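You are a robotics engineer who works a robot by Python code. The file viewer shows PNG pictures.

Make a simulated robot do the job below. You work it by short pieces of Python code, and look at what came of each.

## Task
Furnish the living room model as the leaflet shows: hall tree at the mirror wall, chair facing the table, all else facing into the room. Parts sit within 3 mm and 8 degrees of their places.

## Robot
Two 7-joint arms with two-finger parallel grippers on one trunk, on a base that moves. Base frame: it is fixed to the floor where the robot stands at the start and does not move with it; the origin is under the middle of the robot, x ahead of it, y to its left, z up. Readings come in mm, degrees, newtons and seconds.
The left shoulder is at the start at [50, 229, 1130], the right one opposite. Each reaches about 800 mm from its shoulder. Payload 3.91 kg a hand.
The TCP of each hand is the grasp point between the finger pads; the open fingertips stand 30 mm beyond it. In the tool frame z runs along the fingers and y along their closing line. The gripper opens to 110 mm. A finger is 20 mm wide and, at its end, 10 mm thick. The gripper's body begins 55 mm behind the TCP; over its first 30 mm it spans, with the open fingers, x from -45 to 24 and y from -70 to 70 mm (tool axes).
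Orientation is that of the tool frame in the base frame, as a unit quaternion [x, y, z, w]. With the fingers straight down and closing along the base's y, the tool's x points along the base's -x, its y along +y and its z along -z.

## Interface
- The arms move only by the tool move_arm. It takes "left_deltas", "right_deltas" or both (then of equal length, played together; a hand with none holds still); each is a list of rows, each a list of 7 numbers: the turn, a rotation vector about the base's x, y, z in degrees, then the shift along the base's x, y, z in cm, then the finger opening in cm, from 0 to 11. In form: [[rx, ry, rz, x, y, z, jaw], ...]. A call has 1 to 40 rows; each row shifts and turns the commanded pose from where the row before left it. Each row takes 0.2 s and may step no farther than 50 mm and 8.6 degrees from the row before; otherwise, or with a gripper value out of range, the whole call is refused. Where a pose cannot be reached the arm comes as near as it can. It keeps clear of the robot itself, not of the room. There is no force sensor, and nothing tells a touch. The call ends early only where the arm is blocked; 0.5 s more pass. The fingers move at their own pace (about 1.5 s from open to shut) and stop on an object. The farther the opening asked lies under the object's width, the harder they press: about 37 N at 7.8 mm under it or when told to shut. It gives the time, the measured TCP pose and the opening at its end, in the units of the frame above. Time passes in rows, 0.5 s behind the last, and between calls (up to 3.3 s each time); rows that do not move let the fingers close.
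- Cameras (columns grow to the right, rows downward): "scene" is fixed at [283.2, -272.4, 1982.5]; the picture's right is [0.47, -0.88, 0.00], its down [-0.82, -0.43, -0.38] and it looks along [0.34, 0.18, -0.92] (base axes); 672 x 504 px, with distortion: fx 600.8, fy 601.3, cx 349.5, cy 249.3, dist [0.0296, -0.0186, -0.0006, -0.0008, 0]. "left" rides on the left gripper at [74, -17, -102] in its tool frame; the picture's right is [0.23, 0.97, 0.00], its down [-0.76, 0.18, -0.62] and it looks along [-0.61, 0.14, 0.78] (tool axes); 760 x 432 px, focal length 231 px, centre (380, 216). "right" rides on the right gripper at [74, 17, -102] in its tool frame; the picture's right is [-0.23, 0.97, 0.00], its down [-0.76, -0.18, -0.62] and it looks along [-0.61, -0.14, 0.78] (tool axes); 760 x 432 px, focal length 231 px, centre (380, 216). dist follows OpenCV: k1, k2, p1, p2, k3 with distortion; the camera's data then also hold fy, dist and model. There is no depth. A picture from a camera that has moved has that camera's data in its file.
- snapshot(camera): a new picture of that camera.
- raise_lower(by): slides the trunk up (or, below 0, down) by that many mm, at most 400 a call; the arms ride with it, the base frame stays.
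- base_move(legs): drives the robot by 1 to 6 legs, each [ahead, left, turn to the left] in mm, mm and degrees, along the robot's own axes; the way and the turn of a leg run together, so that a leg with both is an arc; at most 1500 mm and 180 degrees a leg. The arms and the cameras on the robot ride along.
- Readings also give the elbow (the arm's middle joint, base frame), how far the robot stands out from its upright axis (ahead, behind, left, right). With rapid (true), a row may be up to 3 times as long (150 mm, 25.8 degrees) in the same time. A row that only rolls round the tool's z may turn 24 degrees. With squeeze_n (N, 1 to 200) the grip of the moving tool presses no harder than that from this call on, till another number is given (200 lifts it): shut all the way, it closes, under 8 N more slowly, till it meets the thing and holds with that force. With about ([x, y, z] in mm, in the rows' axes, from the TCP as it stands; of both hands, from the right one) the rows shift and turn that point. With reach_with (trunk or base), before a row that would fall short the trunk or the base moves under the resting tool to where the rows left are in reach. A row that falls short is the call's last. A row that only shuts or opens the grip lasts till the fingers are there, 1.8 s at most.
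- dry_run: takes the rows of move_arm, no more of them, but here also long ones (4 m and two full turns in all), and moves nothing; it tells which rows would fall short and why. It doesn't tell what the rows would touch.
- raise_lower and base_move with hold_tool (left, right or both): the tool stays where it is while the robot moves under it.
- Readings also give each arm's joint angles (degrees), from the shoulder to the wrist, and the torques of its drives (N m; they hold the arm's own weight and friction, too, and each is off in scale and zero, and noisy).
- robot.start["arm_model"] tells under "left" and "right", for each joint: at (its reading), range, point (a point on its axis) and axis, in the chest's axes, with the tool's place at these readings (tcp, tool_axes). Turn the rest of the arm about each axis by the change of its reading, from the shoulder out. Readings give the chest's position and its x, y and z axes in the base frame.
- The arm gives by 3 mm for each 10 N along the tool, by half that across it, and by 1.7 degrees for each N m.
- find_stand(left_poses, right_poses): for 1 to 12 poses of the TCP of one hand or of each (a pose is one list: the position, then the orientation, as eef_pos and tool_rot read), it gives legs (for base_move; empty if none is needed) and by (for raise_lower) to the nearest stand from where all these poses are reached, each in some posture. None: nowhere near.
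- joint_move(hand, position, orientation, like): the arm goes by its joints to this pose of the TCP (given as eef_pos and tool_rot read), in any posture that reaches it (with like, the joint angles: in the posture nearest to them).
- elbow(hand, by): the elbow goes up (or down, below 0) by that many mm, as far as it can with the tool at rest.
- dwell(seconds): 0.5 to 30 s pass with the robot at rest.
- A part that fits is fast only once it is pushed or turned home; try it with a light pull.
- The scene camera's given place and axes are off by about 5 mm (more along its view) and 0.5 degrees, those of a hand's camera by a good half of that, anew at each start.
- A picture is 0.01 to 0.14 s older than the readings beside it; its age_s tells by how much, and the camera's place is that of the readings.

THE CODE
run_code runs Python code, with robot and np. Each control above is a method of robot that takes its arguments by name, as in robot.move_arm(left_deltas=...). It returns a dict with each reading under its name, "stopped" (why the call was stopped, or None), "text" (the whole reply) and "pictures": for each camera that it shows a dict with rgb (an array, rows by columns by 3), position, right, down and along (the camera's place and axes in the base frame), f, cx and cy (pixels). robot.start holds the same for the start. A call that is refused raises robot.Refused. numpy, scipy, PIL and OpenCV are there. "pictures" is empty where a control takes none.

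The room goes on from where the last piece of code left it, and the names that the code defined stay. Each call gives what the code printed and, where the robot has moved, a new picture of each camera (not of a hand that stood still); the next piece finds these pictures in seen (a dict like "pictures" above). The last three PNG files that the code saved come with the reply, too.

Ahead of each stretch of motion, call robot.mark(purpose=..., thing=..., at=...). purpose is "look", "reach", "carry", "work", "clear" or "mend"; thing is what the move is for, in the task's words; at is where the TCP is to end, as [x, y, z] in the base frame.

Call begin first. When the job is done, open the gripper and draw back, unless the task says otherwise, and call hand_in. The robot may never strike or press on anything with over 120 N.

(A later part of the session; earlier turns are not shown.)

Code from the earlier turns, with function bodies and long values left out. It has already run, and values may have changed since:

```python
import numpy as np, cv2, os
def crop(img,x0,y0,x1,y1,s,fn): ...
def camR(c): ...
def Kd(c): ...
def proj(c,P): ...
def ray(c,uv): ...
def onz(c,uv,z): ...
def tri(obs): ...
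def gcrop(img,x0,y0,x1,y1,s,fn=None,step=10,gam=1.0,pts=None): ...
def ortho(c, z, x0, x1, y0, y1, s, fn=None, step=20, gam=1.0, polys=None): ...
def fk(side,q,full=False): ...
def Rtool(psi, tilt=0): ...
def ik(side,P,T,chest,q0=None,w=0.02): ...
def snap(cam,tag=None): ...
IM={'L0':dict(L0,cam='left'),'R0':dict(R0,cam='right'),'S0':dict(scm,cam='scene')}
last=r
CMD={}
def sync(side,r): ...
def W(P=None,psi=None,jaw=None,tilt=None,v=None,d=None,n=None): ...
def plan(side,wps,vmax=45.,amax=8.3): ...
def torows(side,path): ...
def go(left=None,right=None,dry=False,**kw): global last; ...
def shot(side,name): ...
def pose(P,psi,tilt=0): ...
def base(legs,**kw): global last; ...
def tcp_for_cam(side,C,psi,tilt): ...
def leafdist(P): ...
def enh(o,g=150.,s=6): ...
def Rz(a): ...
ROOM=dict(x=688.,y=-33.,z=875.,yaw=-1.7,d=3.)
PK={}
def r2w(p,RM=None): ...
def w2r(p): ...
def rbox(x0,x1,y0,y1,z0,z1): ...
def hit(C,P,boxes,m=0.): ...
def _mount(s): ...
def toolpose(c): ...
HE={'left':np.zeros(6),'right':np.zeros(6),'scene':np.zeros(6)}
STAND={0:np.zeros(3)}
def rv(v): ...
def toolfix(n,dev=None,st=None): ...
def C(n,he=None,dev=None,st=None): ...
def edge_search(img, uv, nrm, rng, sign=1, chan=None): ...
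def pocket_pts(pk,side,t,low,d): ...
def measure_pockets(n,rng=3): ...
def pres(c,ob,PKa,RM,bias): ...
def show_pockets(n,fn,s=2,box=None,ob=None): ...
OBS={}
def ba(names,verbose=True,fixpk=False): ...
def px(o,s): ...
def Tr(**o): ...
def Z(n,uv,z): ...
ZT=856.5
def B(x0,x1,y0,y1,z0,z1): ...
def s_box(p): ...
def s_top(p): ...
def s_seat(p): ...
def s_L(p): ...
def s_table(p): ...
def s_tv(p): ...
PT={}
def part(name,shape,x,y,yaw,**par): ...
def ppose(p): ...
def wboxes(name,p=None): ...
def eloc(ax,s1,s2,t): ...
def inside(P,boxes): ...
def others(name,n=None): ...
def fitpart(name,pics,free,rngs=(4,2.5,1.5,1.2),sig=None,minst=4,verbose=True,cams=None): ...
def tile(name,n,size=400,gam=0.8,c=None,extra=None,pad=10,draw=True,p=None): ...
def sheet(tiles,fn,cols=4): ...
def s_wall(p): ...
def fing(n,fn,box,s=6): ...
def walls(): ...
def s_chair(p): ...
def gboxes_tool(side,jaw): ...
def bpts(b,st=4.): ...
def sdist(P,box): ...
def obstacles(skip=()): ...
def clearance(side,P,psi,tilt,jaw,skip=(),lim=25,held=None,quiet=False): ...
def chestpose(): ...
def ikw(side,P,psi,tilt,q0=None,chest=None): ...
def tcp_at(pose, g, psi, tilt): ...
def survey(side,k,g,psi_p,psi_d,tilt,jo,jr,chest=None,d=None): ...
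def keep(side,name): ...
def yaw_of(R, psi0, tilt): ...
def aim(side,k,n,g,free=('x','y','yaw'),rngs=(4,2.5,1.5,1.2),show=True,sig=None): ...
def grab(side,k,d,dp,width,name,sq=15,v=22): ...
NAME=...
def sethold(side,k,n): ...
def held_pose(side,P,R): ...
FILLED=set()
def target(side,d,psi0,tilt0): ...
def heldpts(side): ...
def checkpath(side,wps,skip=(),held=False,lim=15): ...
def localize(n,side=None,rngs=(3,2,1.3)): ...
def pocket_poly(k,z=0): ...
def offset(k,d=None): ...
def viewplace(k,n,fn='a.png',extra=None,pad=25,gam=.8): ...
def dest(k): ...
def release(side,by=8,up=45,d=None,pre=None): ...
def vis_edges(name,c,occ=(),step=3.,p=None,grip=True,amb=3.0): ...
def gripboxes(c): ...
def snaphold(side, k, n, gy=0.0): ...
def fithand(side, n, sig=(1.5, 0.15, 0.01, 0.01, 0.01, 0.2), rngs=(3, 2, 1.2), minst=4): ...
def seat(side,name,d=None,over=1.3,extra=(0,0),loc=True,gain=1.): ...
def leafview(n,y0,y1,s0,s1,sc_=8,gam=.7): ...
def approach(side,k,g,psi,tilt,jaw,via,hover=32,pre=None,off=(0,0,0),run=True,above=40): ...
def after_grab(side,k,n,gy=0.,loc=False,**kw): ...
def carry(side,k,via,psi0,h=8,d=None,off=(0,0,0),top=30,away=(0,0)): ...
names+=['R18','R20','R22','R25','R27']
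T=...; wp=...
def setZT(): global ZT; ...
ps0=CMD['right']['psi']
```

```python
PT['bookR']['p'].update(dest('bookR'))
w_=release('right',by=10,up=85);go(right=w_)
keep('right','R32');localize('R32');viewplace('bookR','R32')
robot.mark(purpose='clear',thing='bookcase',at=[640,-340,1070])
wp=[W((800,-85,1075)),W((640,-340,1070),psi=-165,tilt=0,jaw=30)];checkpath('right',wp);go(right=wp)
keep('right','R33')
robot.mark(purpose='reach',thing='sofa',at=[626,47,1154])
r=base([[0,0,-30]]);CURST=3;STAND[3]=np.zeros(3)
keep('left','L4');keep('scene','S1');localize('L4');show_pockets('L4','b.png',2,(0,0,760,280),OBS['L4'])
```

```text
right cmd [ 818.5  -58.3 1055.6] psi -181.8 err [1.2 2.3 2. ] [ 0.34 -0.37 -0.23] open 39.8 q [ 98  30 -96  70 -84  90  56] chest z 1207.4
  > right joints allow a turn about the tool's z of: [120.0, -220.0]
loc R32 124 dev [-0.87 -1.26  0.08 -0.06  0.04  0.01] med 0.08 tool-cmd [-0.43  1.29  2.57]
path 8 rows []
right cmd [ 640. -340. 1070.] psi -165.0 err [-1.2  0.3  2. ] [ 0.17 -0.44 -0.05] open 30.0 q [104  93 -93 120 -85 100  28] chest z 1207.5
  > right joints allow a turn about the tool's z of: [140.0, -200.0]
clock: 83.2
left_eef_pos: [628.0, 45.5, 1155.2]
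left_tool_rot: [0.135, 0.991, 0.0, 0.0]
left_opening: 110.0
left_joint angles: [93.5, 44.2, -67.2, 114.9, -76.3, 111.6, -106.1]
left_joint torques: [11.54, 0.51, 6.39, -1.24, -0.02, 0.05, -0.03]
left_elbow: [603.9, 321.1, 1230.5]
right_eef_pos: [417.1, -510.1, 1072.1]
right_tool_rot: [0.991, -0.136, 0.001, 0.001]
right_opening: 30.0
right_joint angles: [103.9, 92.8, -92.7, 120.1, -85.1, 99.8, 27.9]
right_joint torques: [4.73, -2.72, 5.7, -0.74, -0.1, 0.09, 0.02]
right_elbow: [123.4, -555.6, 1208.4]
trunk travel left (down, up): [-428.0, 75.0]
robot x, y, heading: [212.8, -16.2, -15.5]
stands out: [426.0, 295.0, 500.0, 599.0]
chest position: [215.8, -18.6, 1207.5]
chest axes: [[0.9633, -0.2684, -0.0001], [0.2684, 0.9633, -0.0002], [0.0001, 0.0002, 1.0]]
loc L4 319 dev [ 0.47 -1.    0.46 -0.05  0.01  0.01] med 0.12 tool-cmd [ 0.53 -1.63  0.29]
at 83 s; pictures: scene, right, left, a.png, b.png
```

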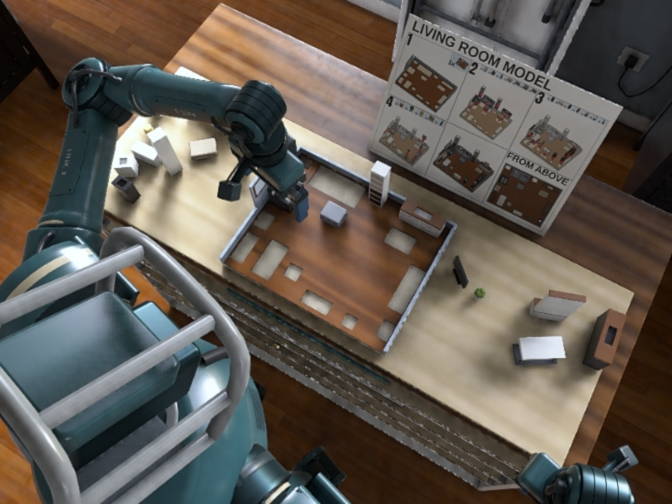

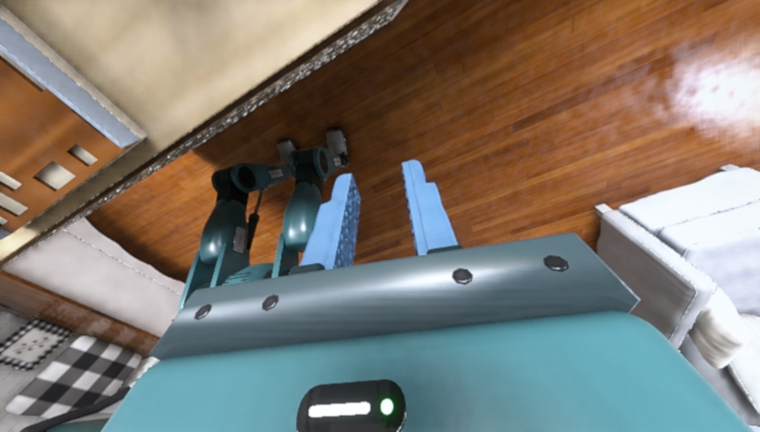

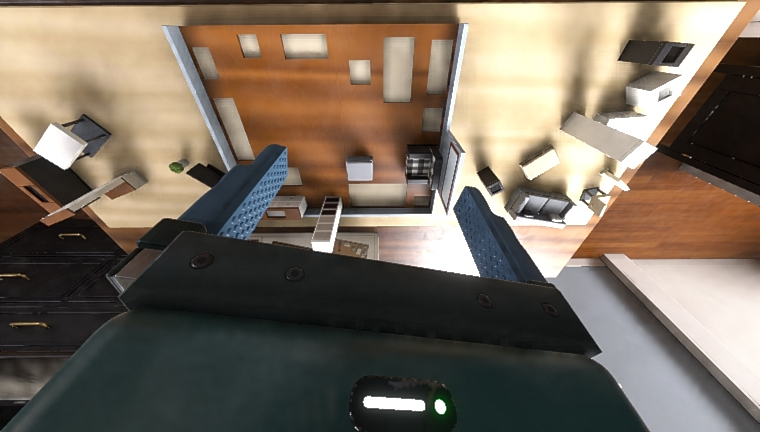

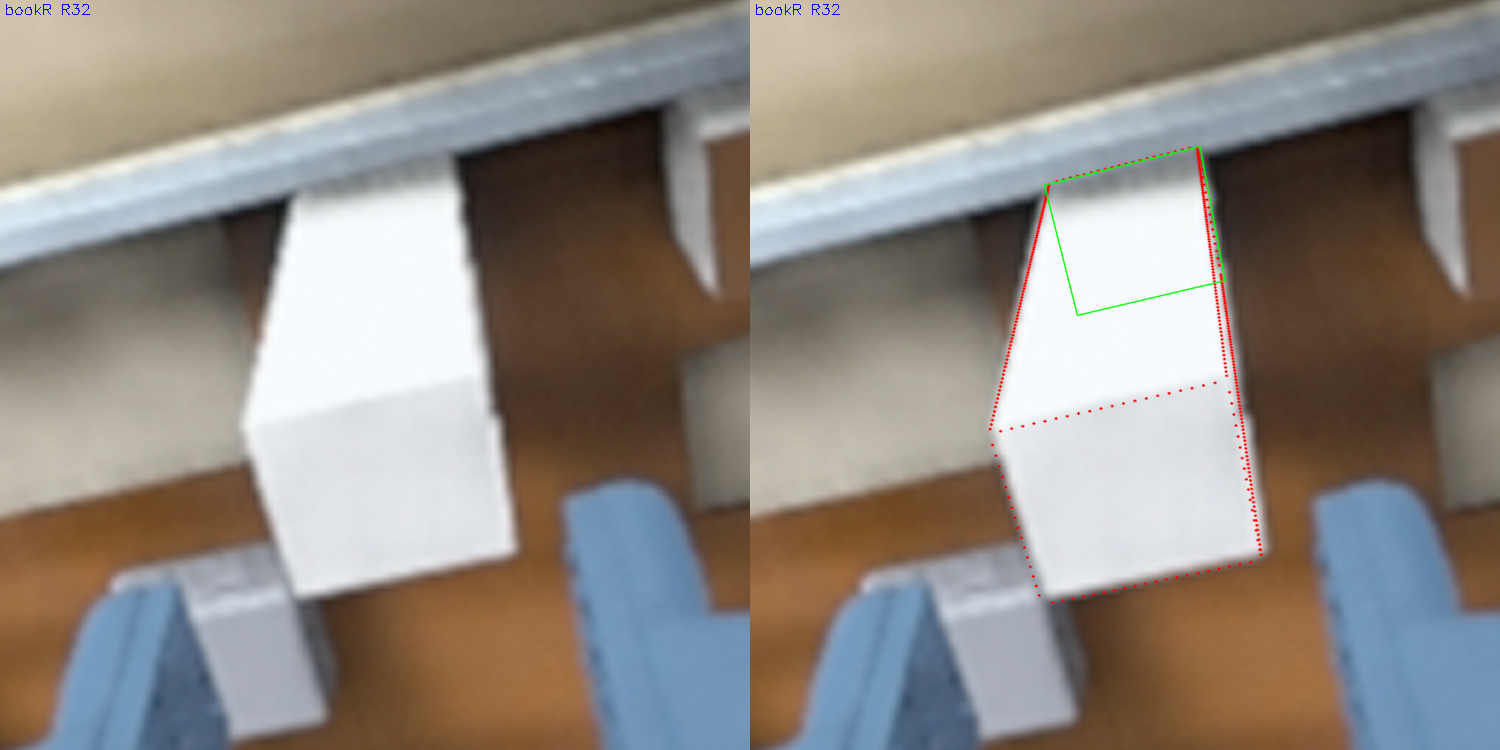

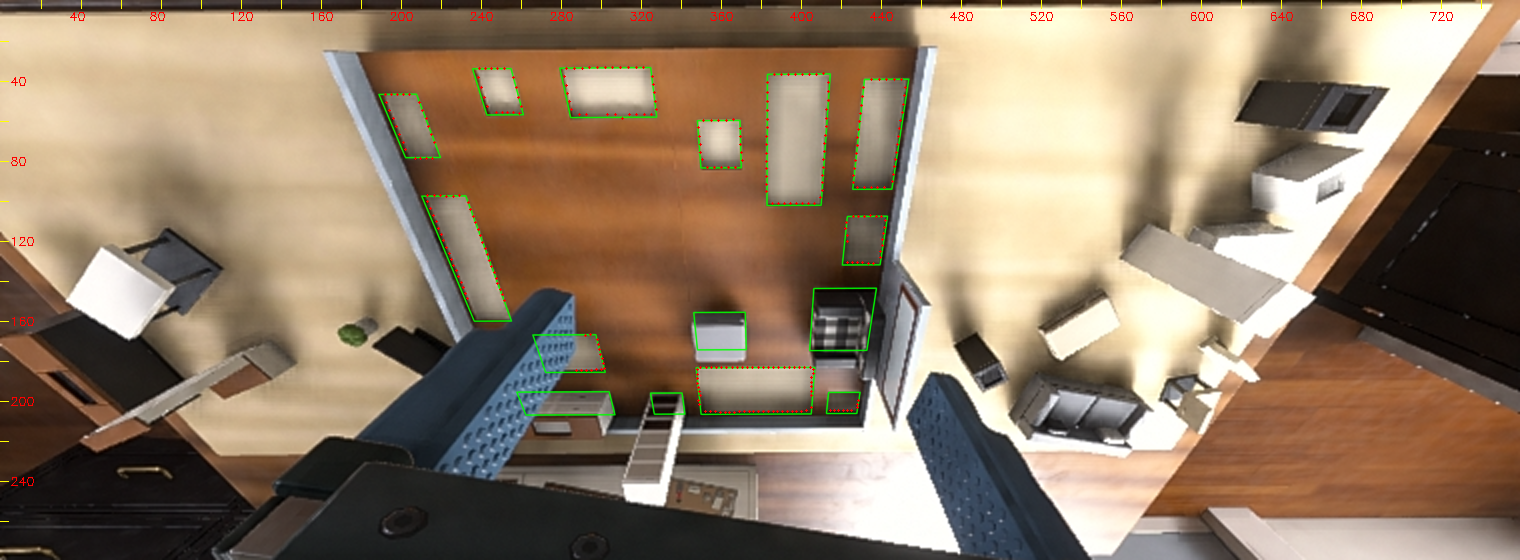

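```python
PT['sofa']['p'].update(tb=13,H=48,x=845.5,y=361.5)
gs=(-53.6/2+6.5,0,33)
T=tcp_at(PT['sofa']['p'],gs,256.4,0);print(T,ikw('left',T,256.4,0),ikw('left',tcp_at(dest('sofa'),gs,268,0),268,0))
wp=[W((650,345,1050),psi=40,jaw=60)];checkpath('left',wp)
robot.mark(purpose='reach',thing='sofa',at=[float(x) for x in T])
go(left=wp);keep('left','L5')
wp=[W((750,390,1050),psi=185,jaw=30)];checkpath('left',wp);go(left=wp);keep('left','L6')
gcrop(IM['L5']['rgb'],100,0,660,260,3,'a.png',gam=1.2);gcrop(IM['L6']['rgb'],180,0,620,260,3.6,'b.png',gam=1.2)
```

```text
[865.23076995 356.72645654 918.28003389] (array([ 76,  56, -85,  48, -91,  80,  84]), 0.0) (array([ 82,  31, -93,  66, -94,  81, 139]), 0.0)
path 8 rows []
left cmd [ 650.  345. 1050.] psi 40.0 err [-0.4 -4.7 -0.3] [ 0.08 -0.22 -0.01] open 60.2 q [  86   97  -79  116  -87   95 -106] chest z 1205.8
  > left joints allow a turn about the tool's z of: [60.0, -270.0]
path 18 rows []
left cmd [ 750.  390. 1050.] psi 185.0 err [-1.8 -2.2 -2. ] [0.11 0.12 0.27] open 30.0 q [ 79  83 -73  87 -92  97  25] chest z 1210.2
  > left joints allow a turn about the tool's z of: [190.0, -140.0]
at 89 s; pictures: scene, left, a.png, b.png
```

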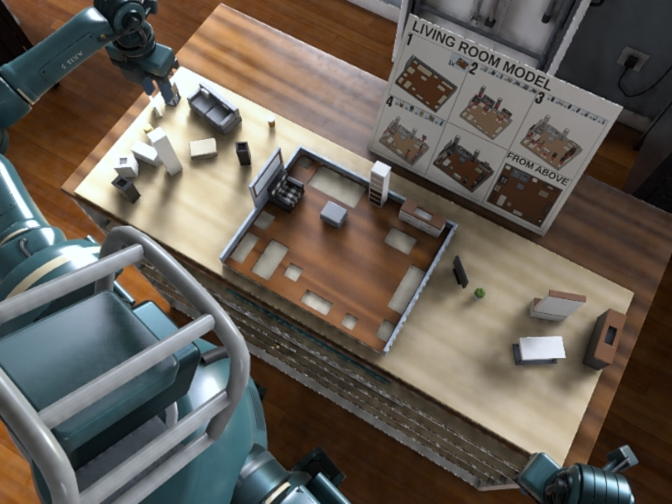

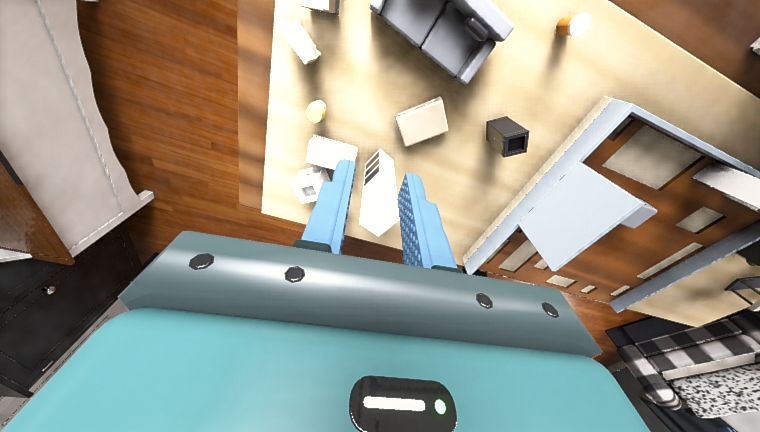

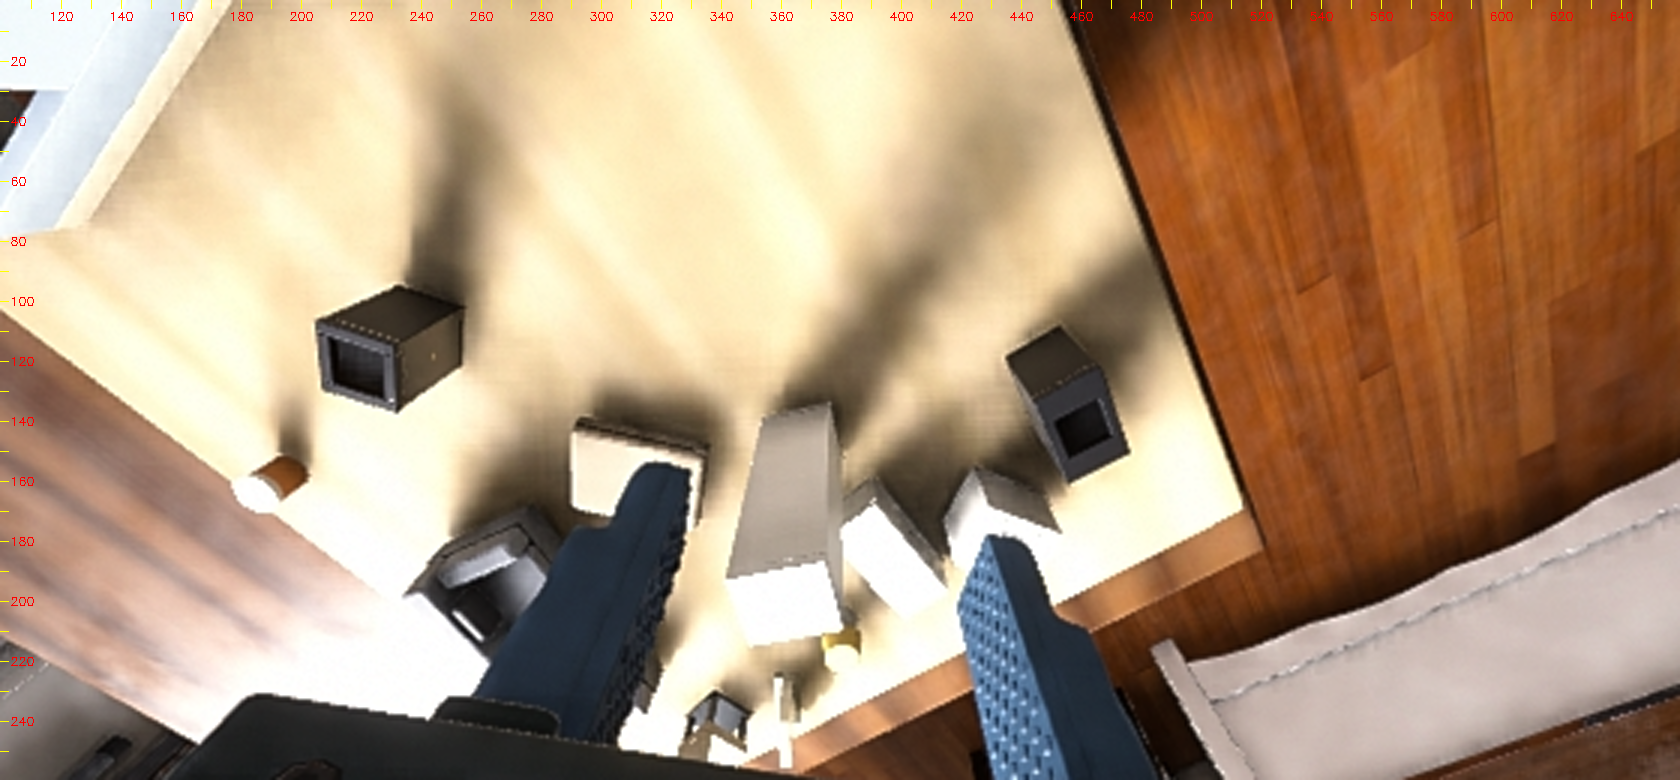

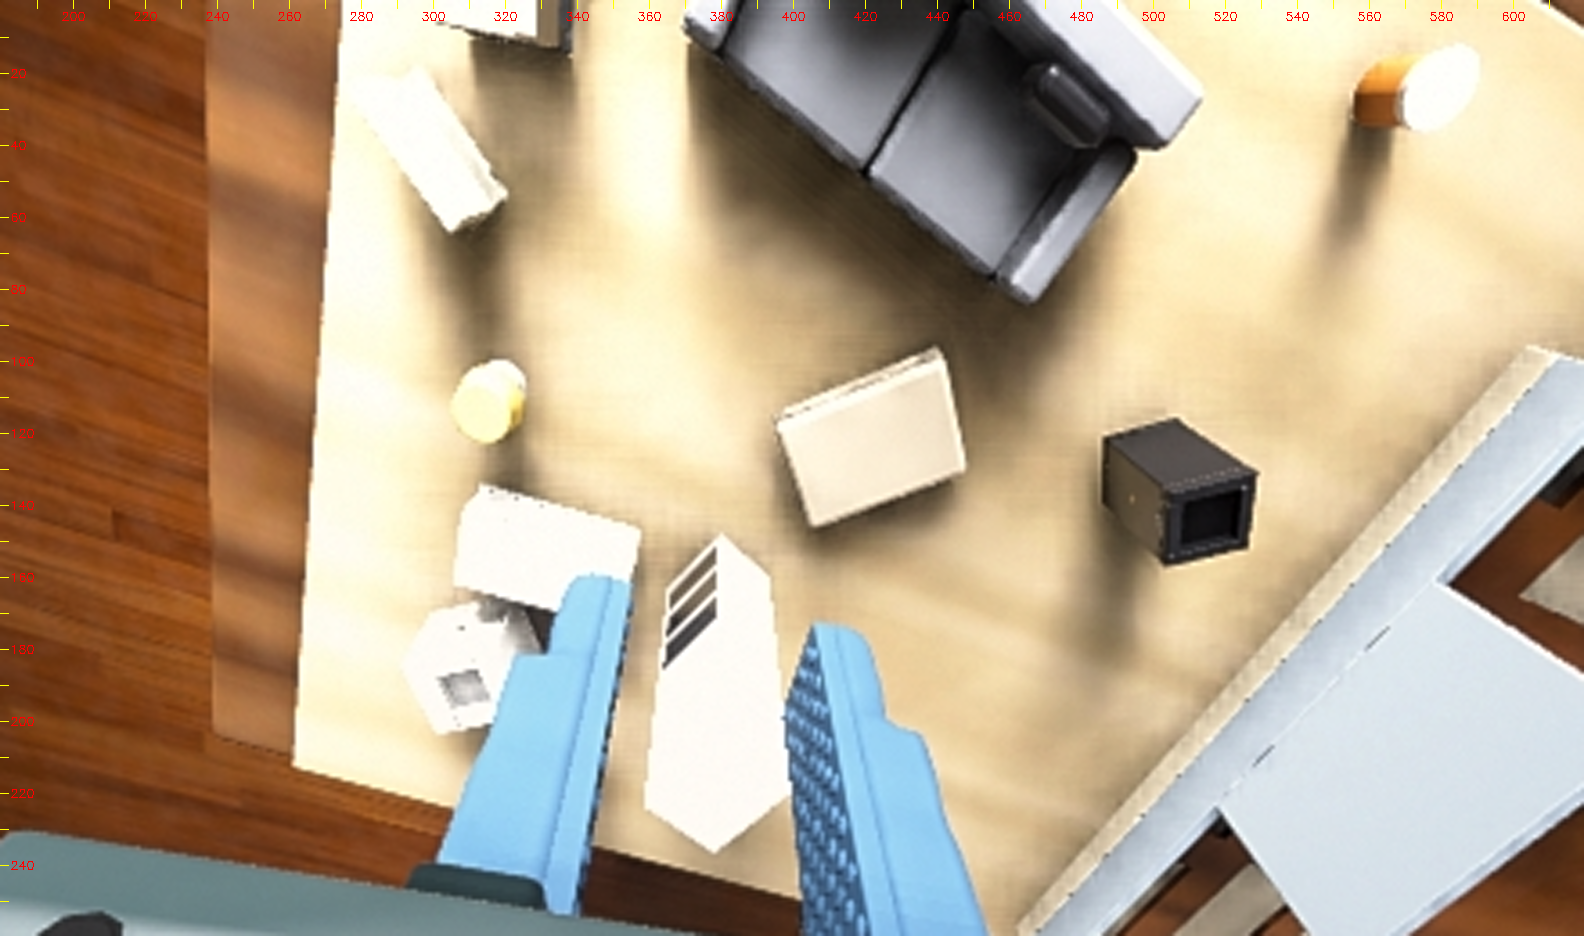

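```python
localize('L6');localize('L4');names+=['L4','L6','R32'];ba(names);setZT()
for n in ('L4','L6'): localize(n)
ba(names,verbose=False);setZT()
for k in FILLED: PT[k]['p'].update(dest(k))
print(ROOM,ZT,HE['left'].round(2))
pics=['S0','R2','R3','L2','L3','L4','L5','L6']
PT['ctable']['p']['H']=14
for k,fr in (('sofa',['H','tb','ta','ha','hs']),('ctable',['H']),('spkS',['H']),('spkB',['H']),('night',['H']),('bench',['H']),('bookL',[])):
    fitpart(k,pics,['x','y','yaw']+fr,rngs=(2,1.5,1.2))
sheet([tile(k,n,gam=1.5) for k in ('sofa','ctable','night','bench') for n in ('S0','L4','L5','L6')],'a.png')
sheet([tile('ctable',n,520,gam=g_,draw=False,pad=5) for n,g_ in (('L2',.8),('L3',.8),('L4',1),('L5',.8),('L6',1.6),('S0',.8))],'b.png',3)
```

```text
loc L6 196 dev [-0.97 -1.81  0.34 -0.04 -0.07 -0.13] med 0.09 tool-cmd [-2.17 -4.05 -0.36]
loc L4 319 dev [ 0.47 -1.    0.46 -0.05  0.01  0.01] med 0.12 tool-cmd [ 0.53 -1.63  0.29]
{'x': np.float64(692.78), 'y': np.float64(-33.38), 'z': np.float64(872.73), 'yaw': np.float64(-1.9), 'd': np.float64(4.46)} {'left': np.float64(-0.06), 'right': np.float64(-0.15), 'scene': np.float64(0.08)}
left [-1.5   1.82  1.3  -0.04  0.04 -0.13] [0.5  0.44 1.15 0.05 0.06 0.06]
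right [-2.17 -0.38  0.83 -0.15  0.2  -0.25] [0.25 0.23 1.11 0.03 0.04 0.05]
scene [ 2.98 -0.12 -0.77 -0.1  -0.12  0.17] [3.57 3.81 2.72 0.17 0.18 0.09]
{0: array([ 0.31,  0.01, -0.01]), 1: array([-0.56, -0.43,  0.05]), 2: array([ 0.,  0., -0.]), 3: array([-0.3 , -0.88, -0.04])}
S0:0.12 L0:0.08 R0:0.14 L1:0.13 R1:0.13 L2:0.11 R2:0.10 L3:0.10 R3:0.12 R6:0.12 R6t:0.22 R7t:0.12 R8:0.12 R8t:0.28 R12:0.07 R14:0.08 R17:0.07 R18:0.11 R20:0.11 R22:0.09 R25:0.10 R27:0.09 L4:0.10 L6:0.08 R32:0.08
loc L4 321 dev [ 0.22 -0.08  0.43 -0.01 -0.    0.05] med 0.10 tool-cmd [ 0.03 -1.86  0.27]
loc L6 190 dev [-0.34 -0.21 -0.5  -0.04 -0.04 -0.06] med 0.08 tool-cmd [-1.57 -3.66 -1.19]
{'x': np.float64(692.7879393637834), 'y': np.float64(-33.37309387461491), 'z': np.float64(872.7200353073981), 'yaw': np.float64(-1.9034765606459352), 'd': np.float64(4.4603651010138625)} 854.8200353073981 [-1.5   1.84  1.32 -0.04  0.04 -0.12]
sofa x=846.0(0.17) y=363.2(0.13) yaw=166.1(0.16) H=45.3(0.44) tb=11.4(0.17) ta=9.3(0.28) ha=36.6(0.27) hs=29.1(0.49) n 819 med 0.20
ctable x=754.0(0.15) y=334.6(0.15) yaw=-140.6(0.40) H=14.9(0.26) n 519 med 0.27
spkS x=776.0(0.09) y=241.7(0.09) yaw=122.9(0.40) H=55.2(0.26) n 455 med 0.17
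spkB x=589.4(0.11) y=408.0(0.25) yaw=174.5(0.36) H=54.8(0.35) n 412 med 0.21
night x=636.8(0.13) y=445.6(0.31) yaw=30.9(0.37) H=40.1(0.47) n 409 med 0.20
bench x=684.1(0.13) y=427.2(0.19) yaw=-178.7(0.34) H=29.1(0.41) n 422 med 0.28
bookL x=686.9(0.09) y=365.2(0.09) yaw=65.1(0.40) n 742 med 0.25
at 89 s; pictures: a.png, b.png
```

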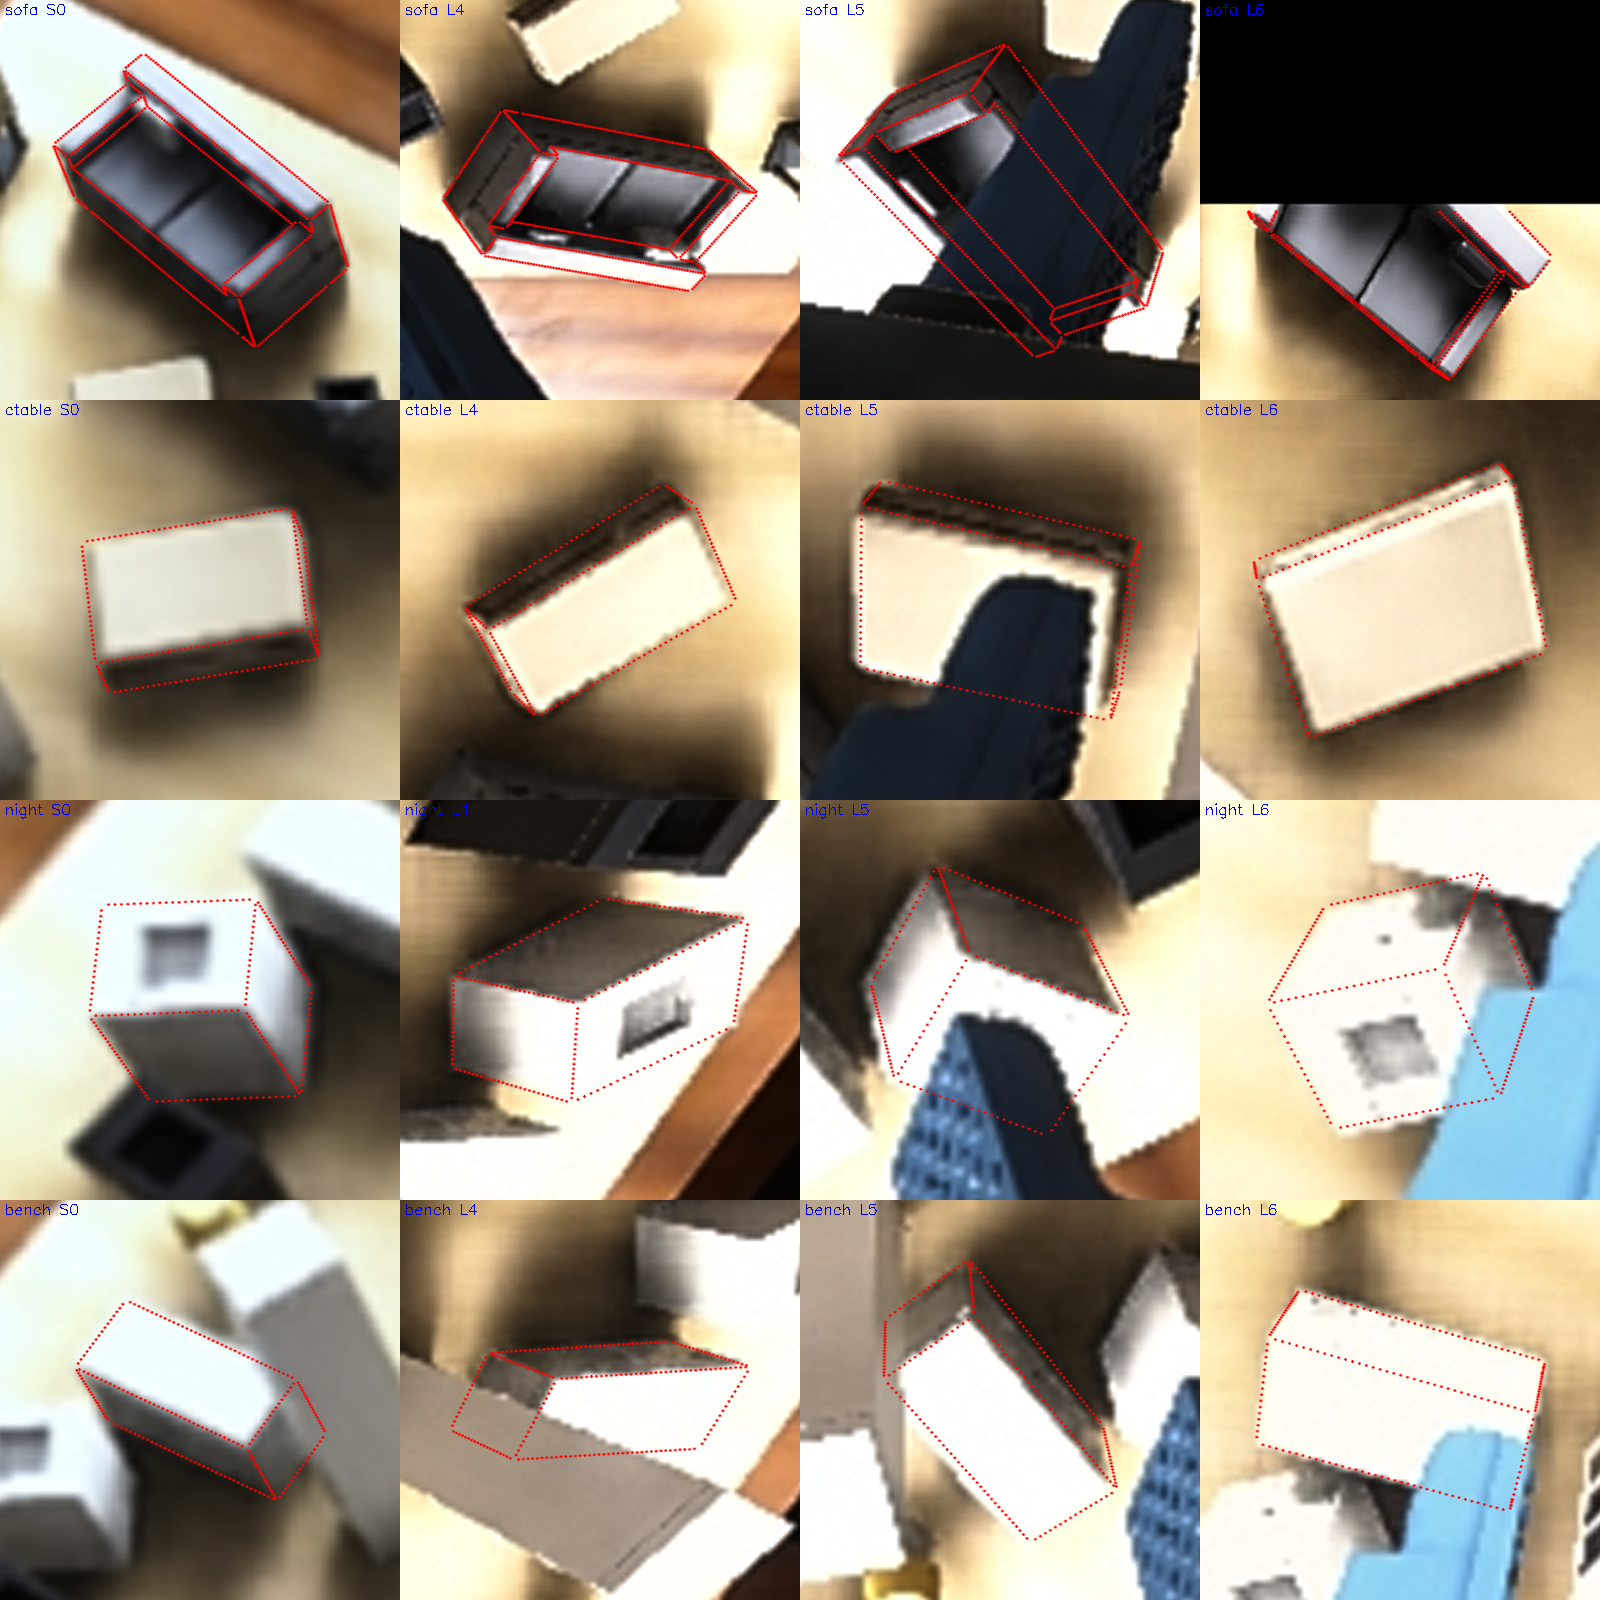

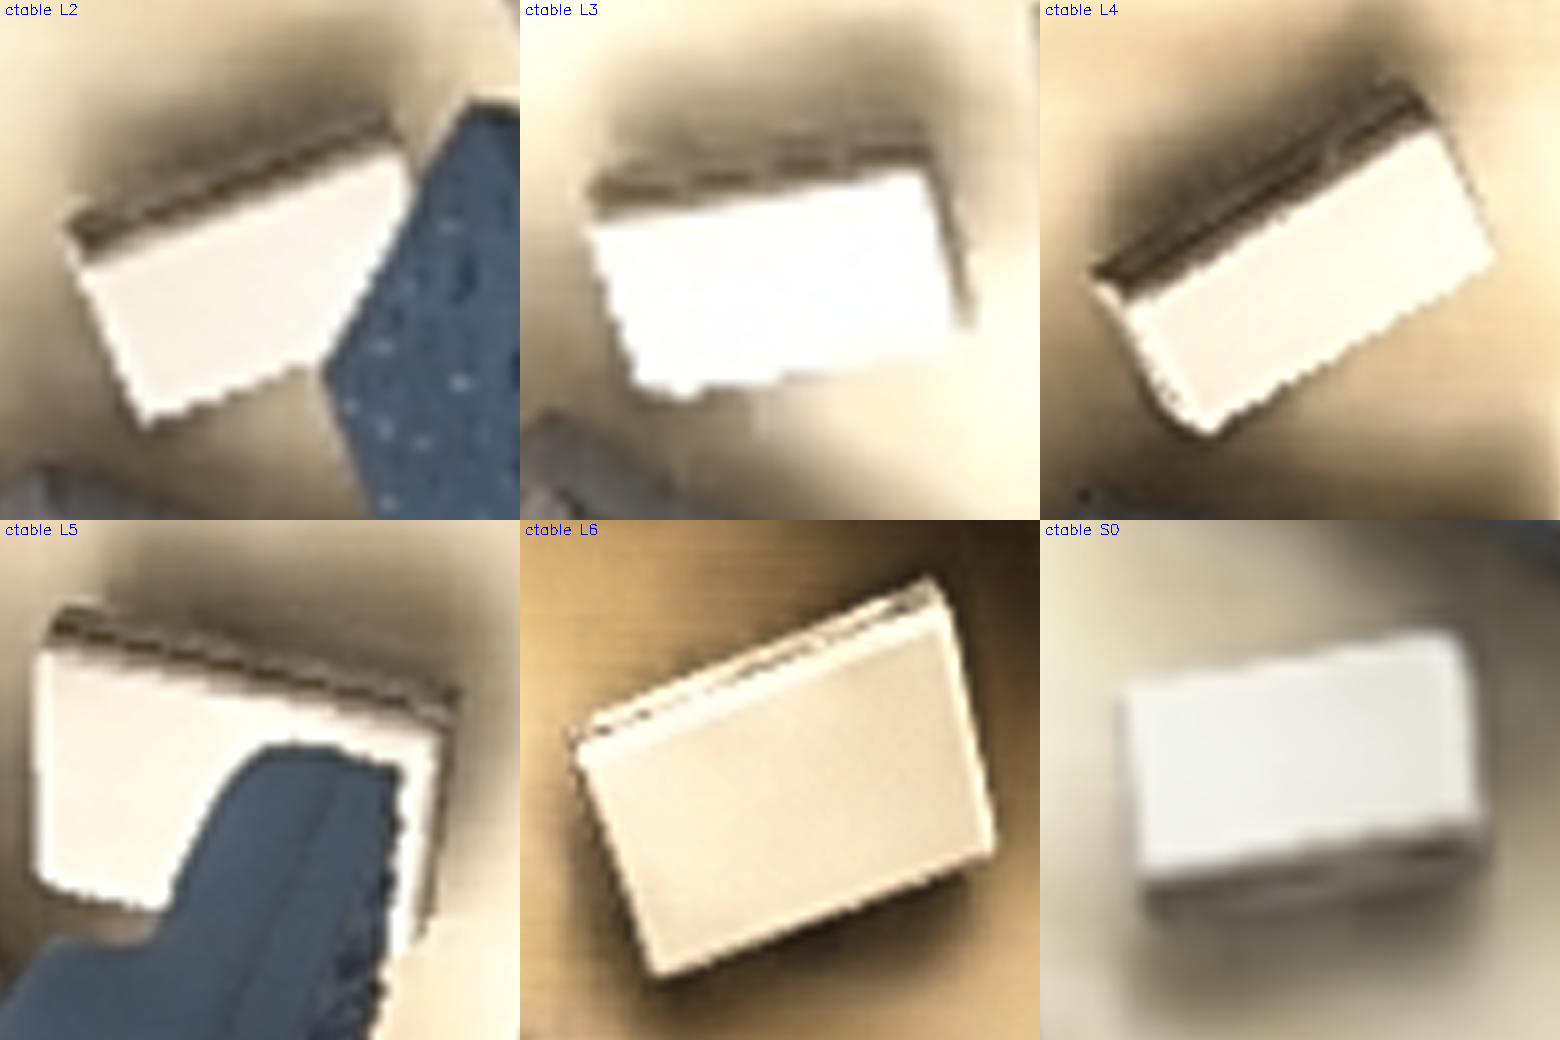

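```python
NAME['ctable']='footstool'
PT['sofa']['p'].update(tb=12.5,H=46.5)
gs=(-53.6/2+6.3,0,32)
wp,T=approach('left','sofa',gs,256.1,0,28,[W((835,368,1020),psi=240)],hover=30,off=(-1.5,-3,-1))
robot.mark(purpose='reach',thing='sofa',at=[float(x) for x in T])
go(left=wp);keep('left','L7');localize('L7')
d,dp=aim('left','sofa','L7',gs)
```

```text
grasp at [867.4 361.3 917.8]
   clear []
path 11 rows []
11 rows every row is in reach
left cmd [867.4 361.3 947.8] psi 256.1 err [-0.6 -1.8 -1.4] [0.2  0.3  0.09] open 28.3 q [ 73  56 -73  48 -99  86  83] chest z 1210.2
  > left joints allow a turn about the tool's z of: [250.0, -90.0]
loc L7 0 dev [0. 0. 0. 0. 0. 0.] med -1.00 tool-cmd [-0.16 -3.21 -0.21]
sofa x=846.5(0.07) y=363.8(0.07) yaw=166.6(0.12) n 117 med 0.16
tool [867.2 358.1 947.6] 256.18 -> shift [ -0.7   0.9 -30.8] dpsi 0.41  tool-cmd [-0.2 -3.2 -0.2]
at 92 s; pictures: scene, left, a.png
```

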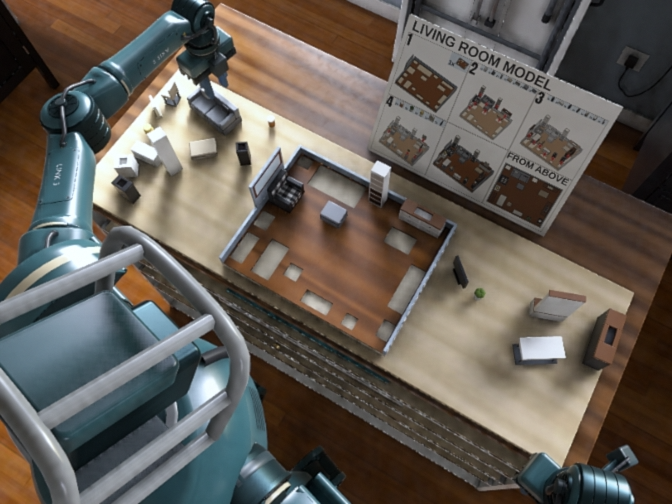

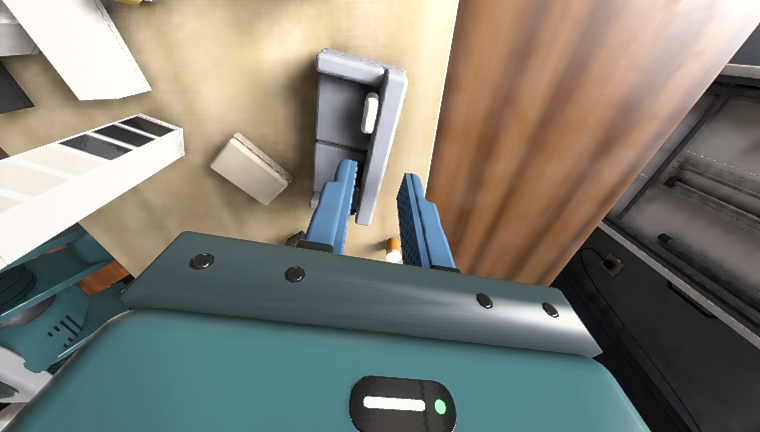

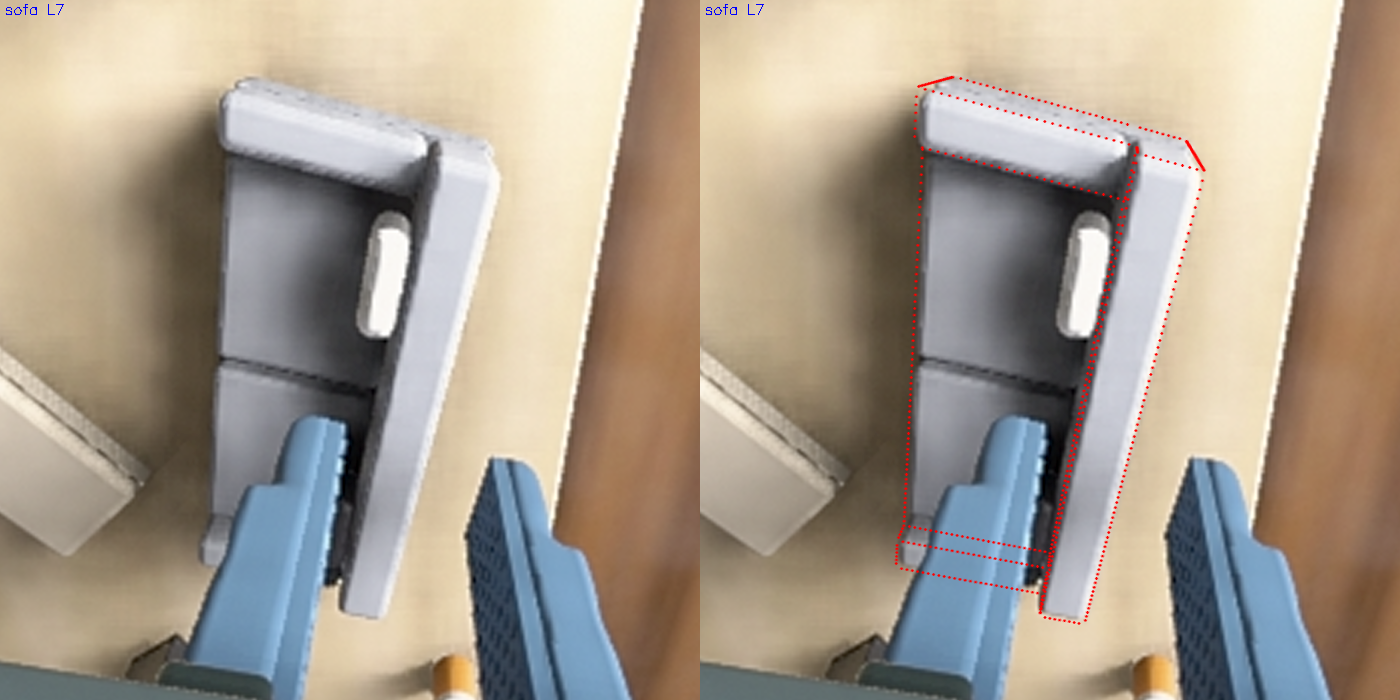

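```python
grab('left','sofa',d,dp,12.5,'L8',sq=25)
w=last['left_opening'];PT['sofa']['p']['tb']=w
after_grab('left','sofa','L8',gy=(-53.6/2+w/2,0,40),sig=(1.5,.3,.01,.1,.01,.2))
wp,T=carry('left','sofa',[W(d=(0,0,15)),W((865,350,1000),v=35),W((868,230,1060)),W((850,90,1050),psi='end')],268,off=(-.8,-2.5,-.5),top=45,away=(-6,3))
```

```text
left cmd [866.6 362.2 917. ] psi 256.5 err [ 0.3 -0.7 -0.7] [0.18 0.14 0.17] open 13.2 q [ 70  54 -73  45 -99  83  82] chest z 1210.2
  > left joints allow a turn about the tool's z of: [250.0, -90.0]
in hand [ -0.64 -20.06  61.53] part axes in tool [ 127.2 -127.2    0.4]
hand fit [-0.51  0.15  0.    0.01  0.   -0.01] n 154 med 0.17
in hand [ -1.14 -19.91  61.53] part axes in tool [ 127.3 -127.2    0.4]
target [827.9  36.9 930.7] 268.1 -0.14
path 16 rows [('wall2', (1.9, 'held', 15)), ('floor', (4.4, 'held', 16)), ('mat', (8.0, 'held', 1))]
16 rows every row is in reach
at 95 s; pictures: scene, left, a.png
```

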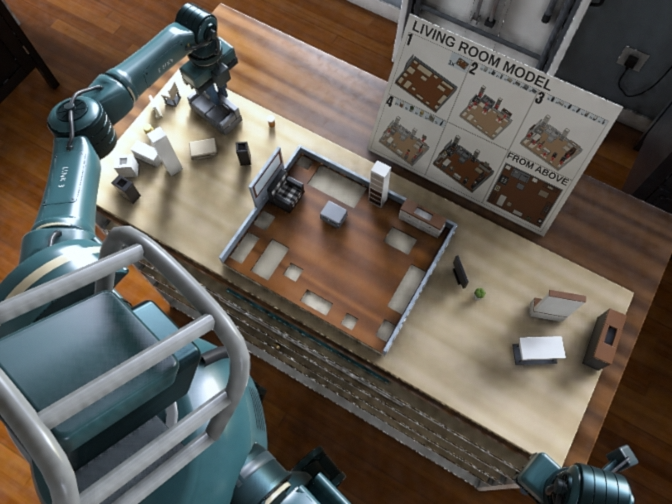

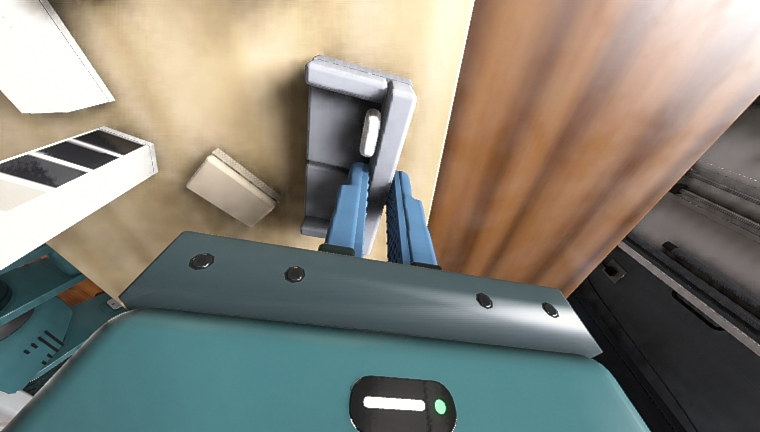

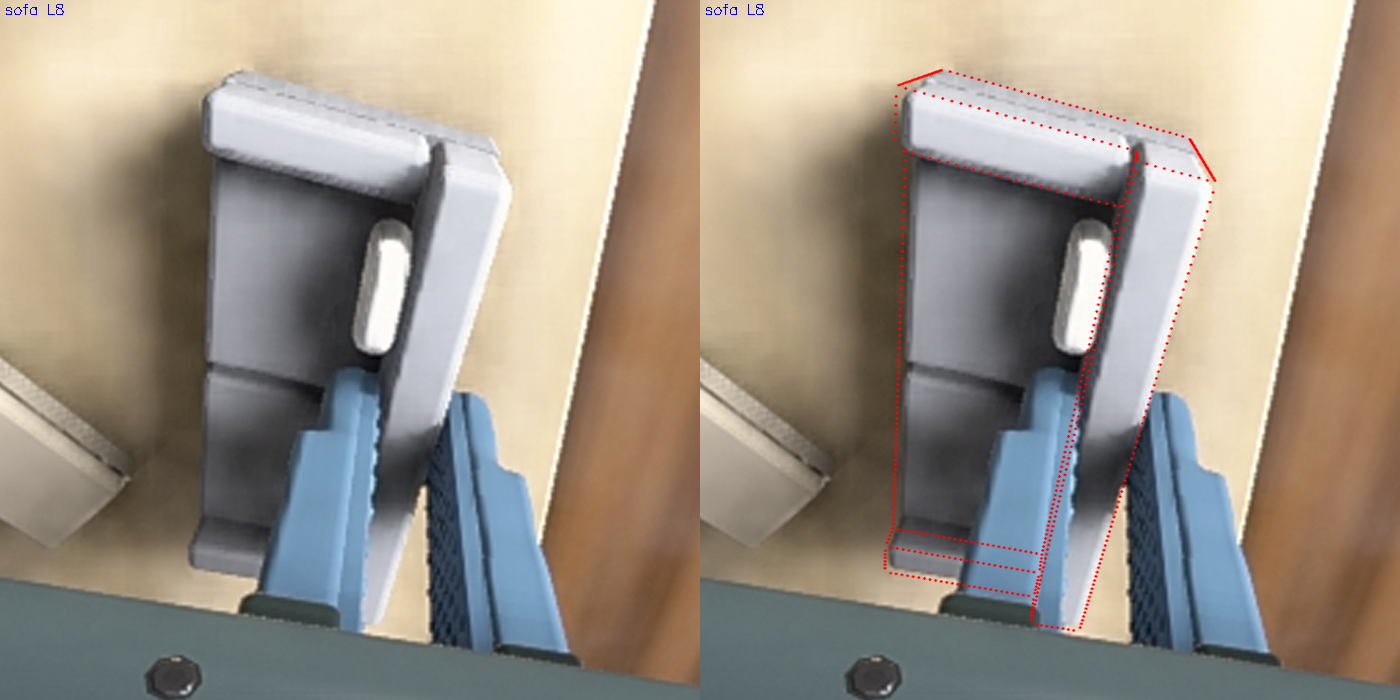

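```python
robot.mark(purpose='carry',thing='sofa',at=[float(x) for x in T])
go(left=wp);keep('left','L9');localize('L9','left');offset('sofa');viewplace('sofa','L9')
sheet([gcrop(IM[n]['rgb'],290,45,430,245,5) for n in ('L8','L9')],'b.png',2)
```

```text
left cmd [827.9  36.9 938.7] psi 268.1 err [-0.5 -1.6 -1.3] [-0.14  0.17 -0.22] open 13.2 q [  74   31  -77   66 -104   89  138] chest z 1209.3
  > left joints allow a turn about the tool's z of: [310.0, -30.0]
loc L9 60 dev [-0.72 -0.19  1.07  0.02  0.05  0.06] med 0.14 tool-cmd [-0.81 -3.28  0.1 ]
sofa off [-0.19 -0.83  8.66] yaw -0.15 tilt 0.11 0.03
at 98 s; pictures: scene, left, a.png, b.png
```

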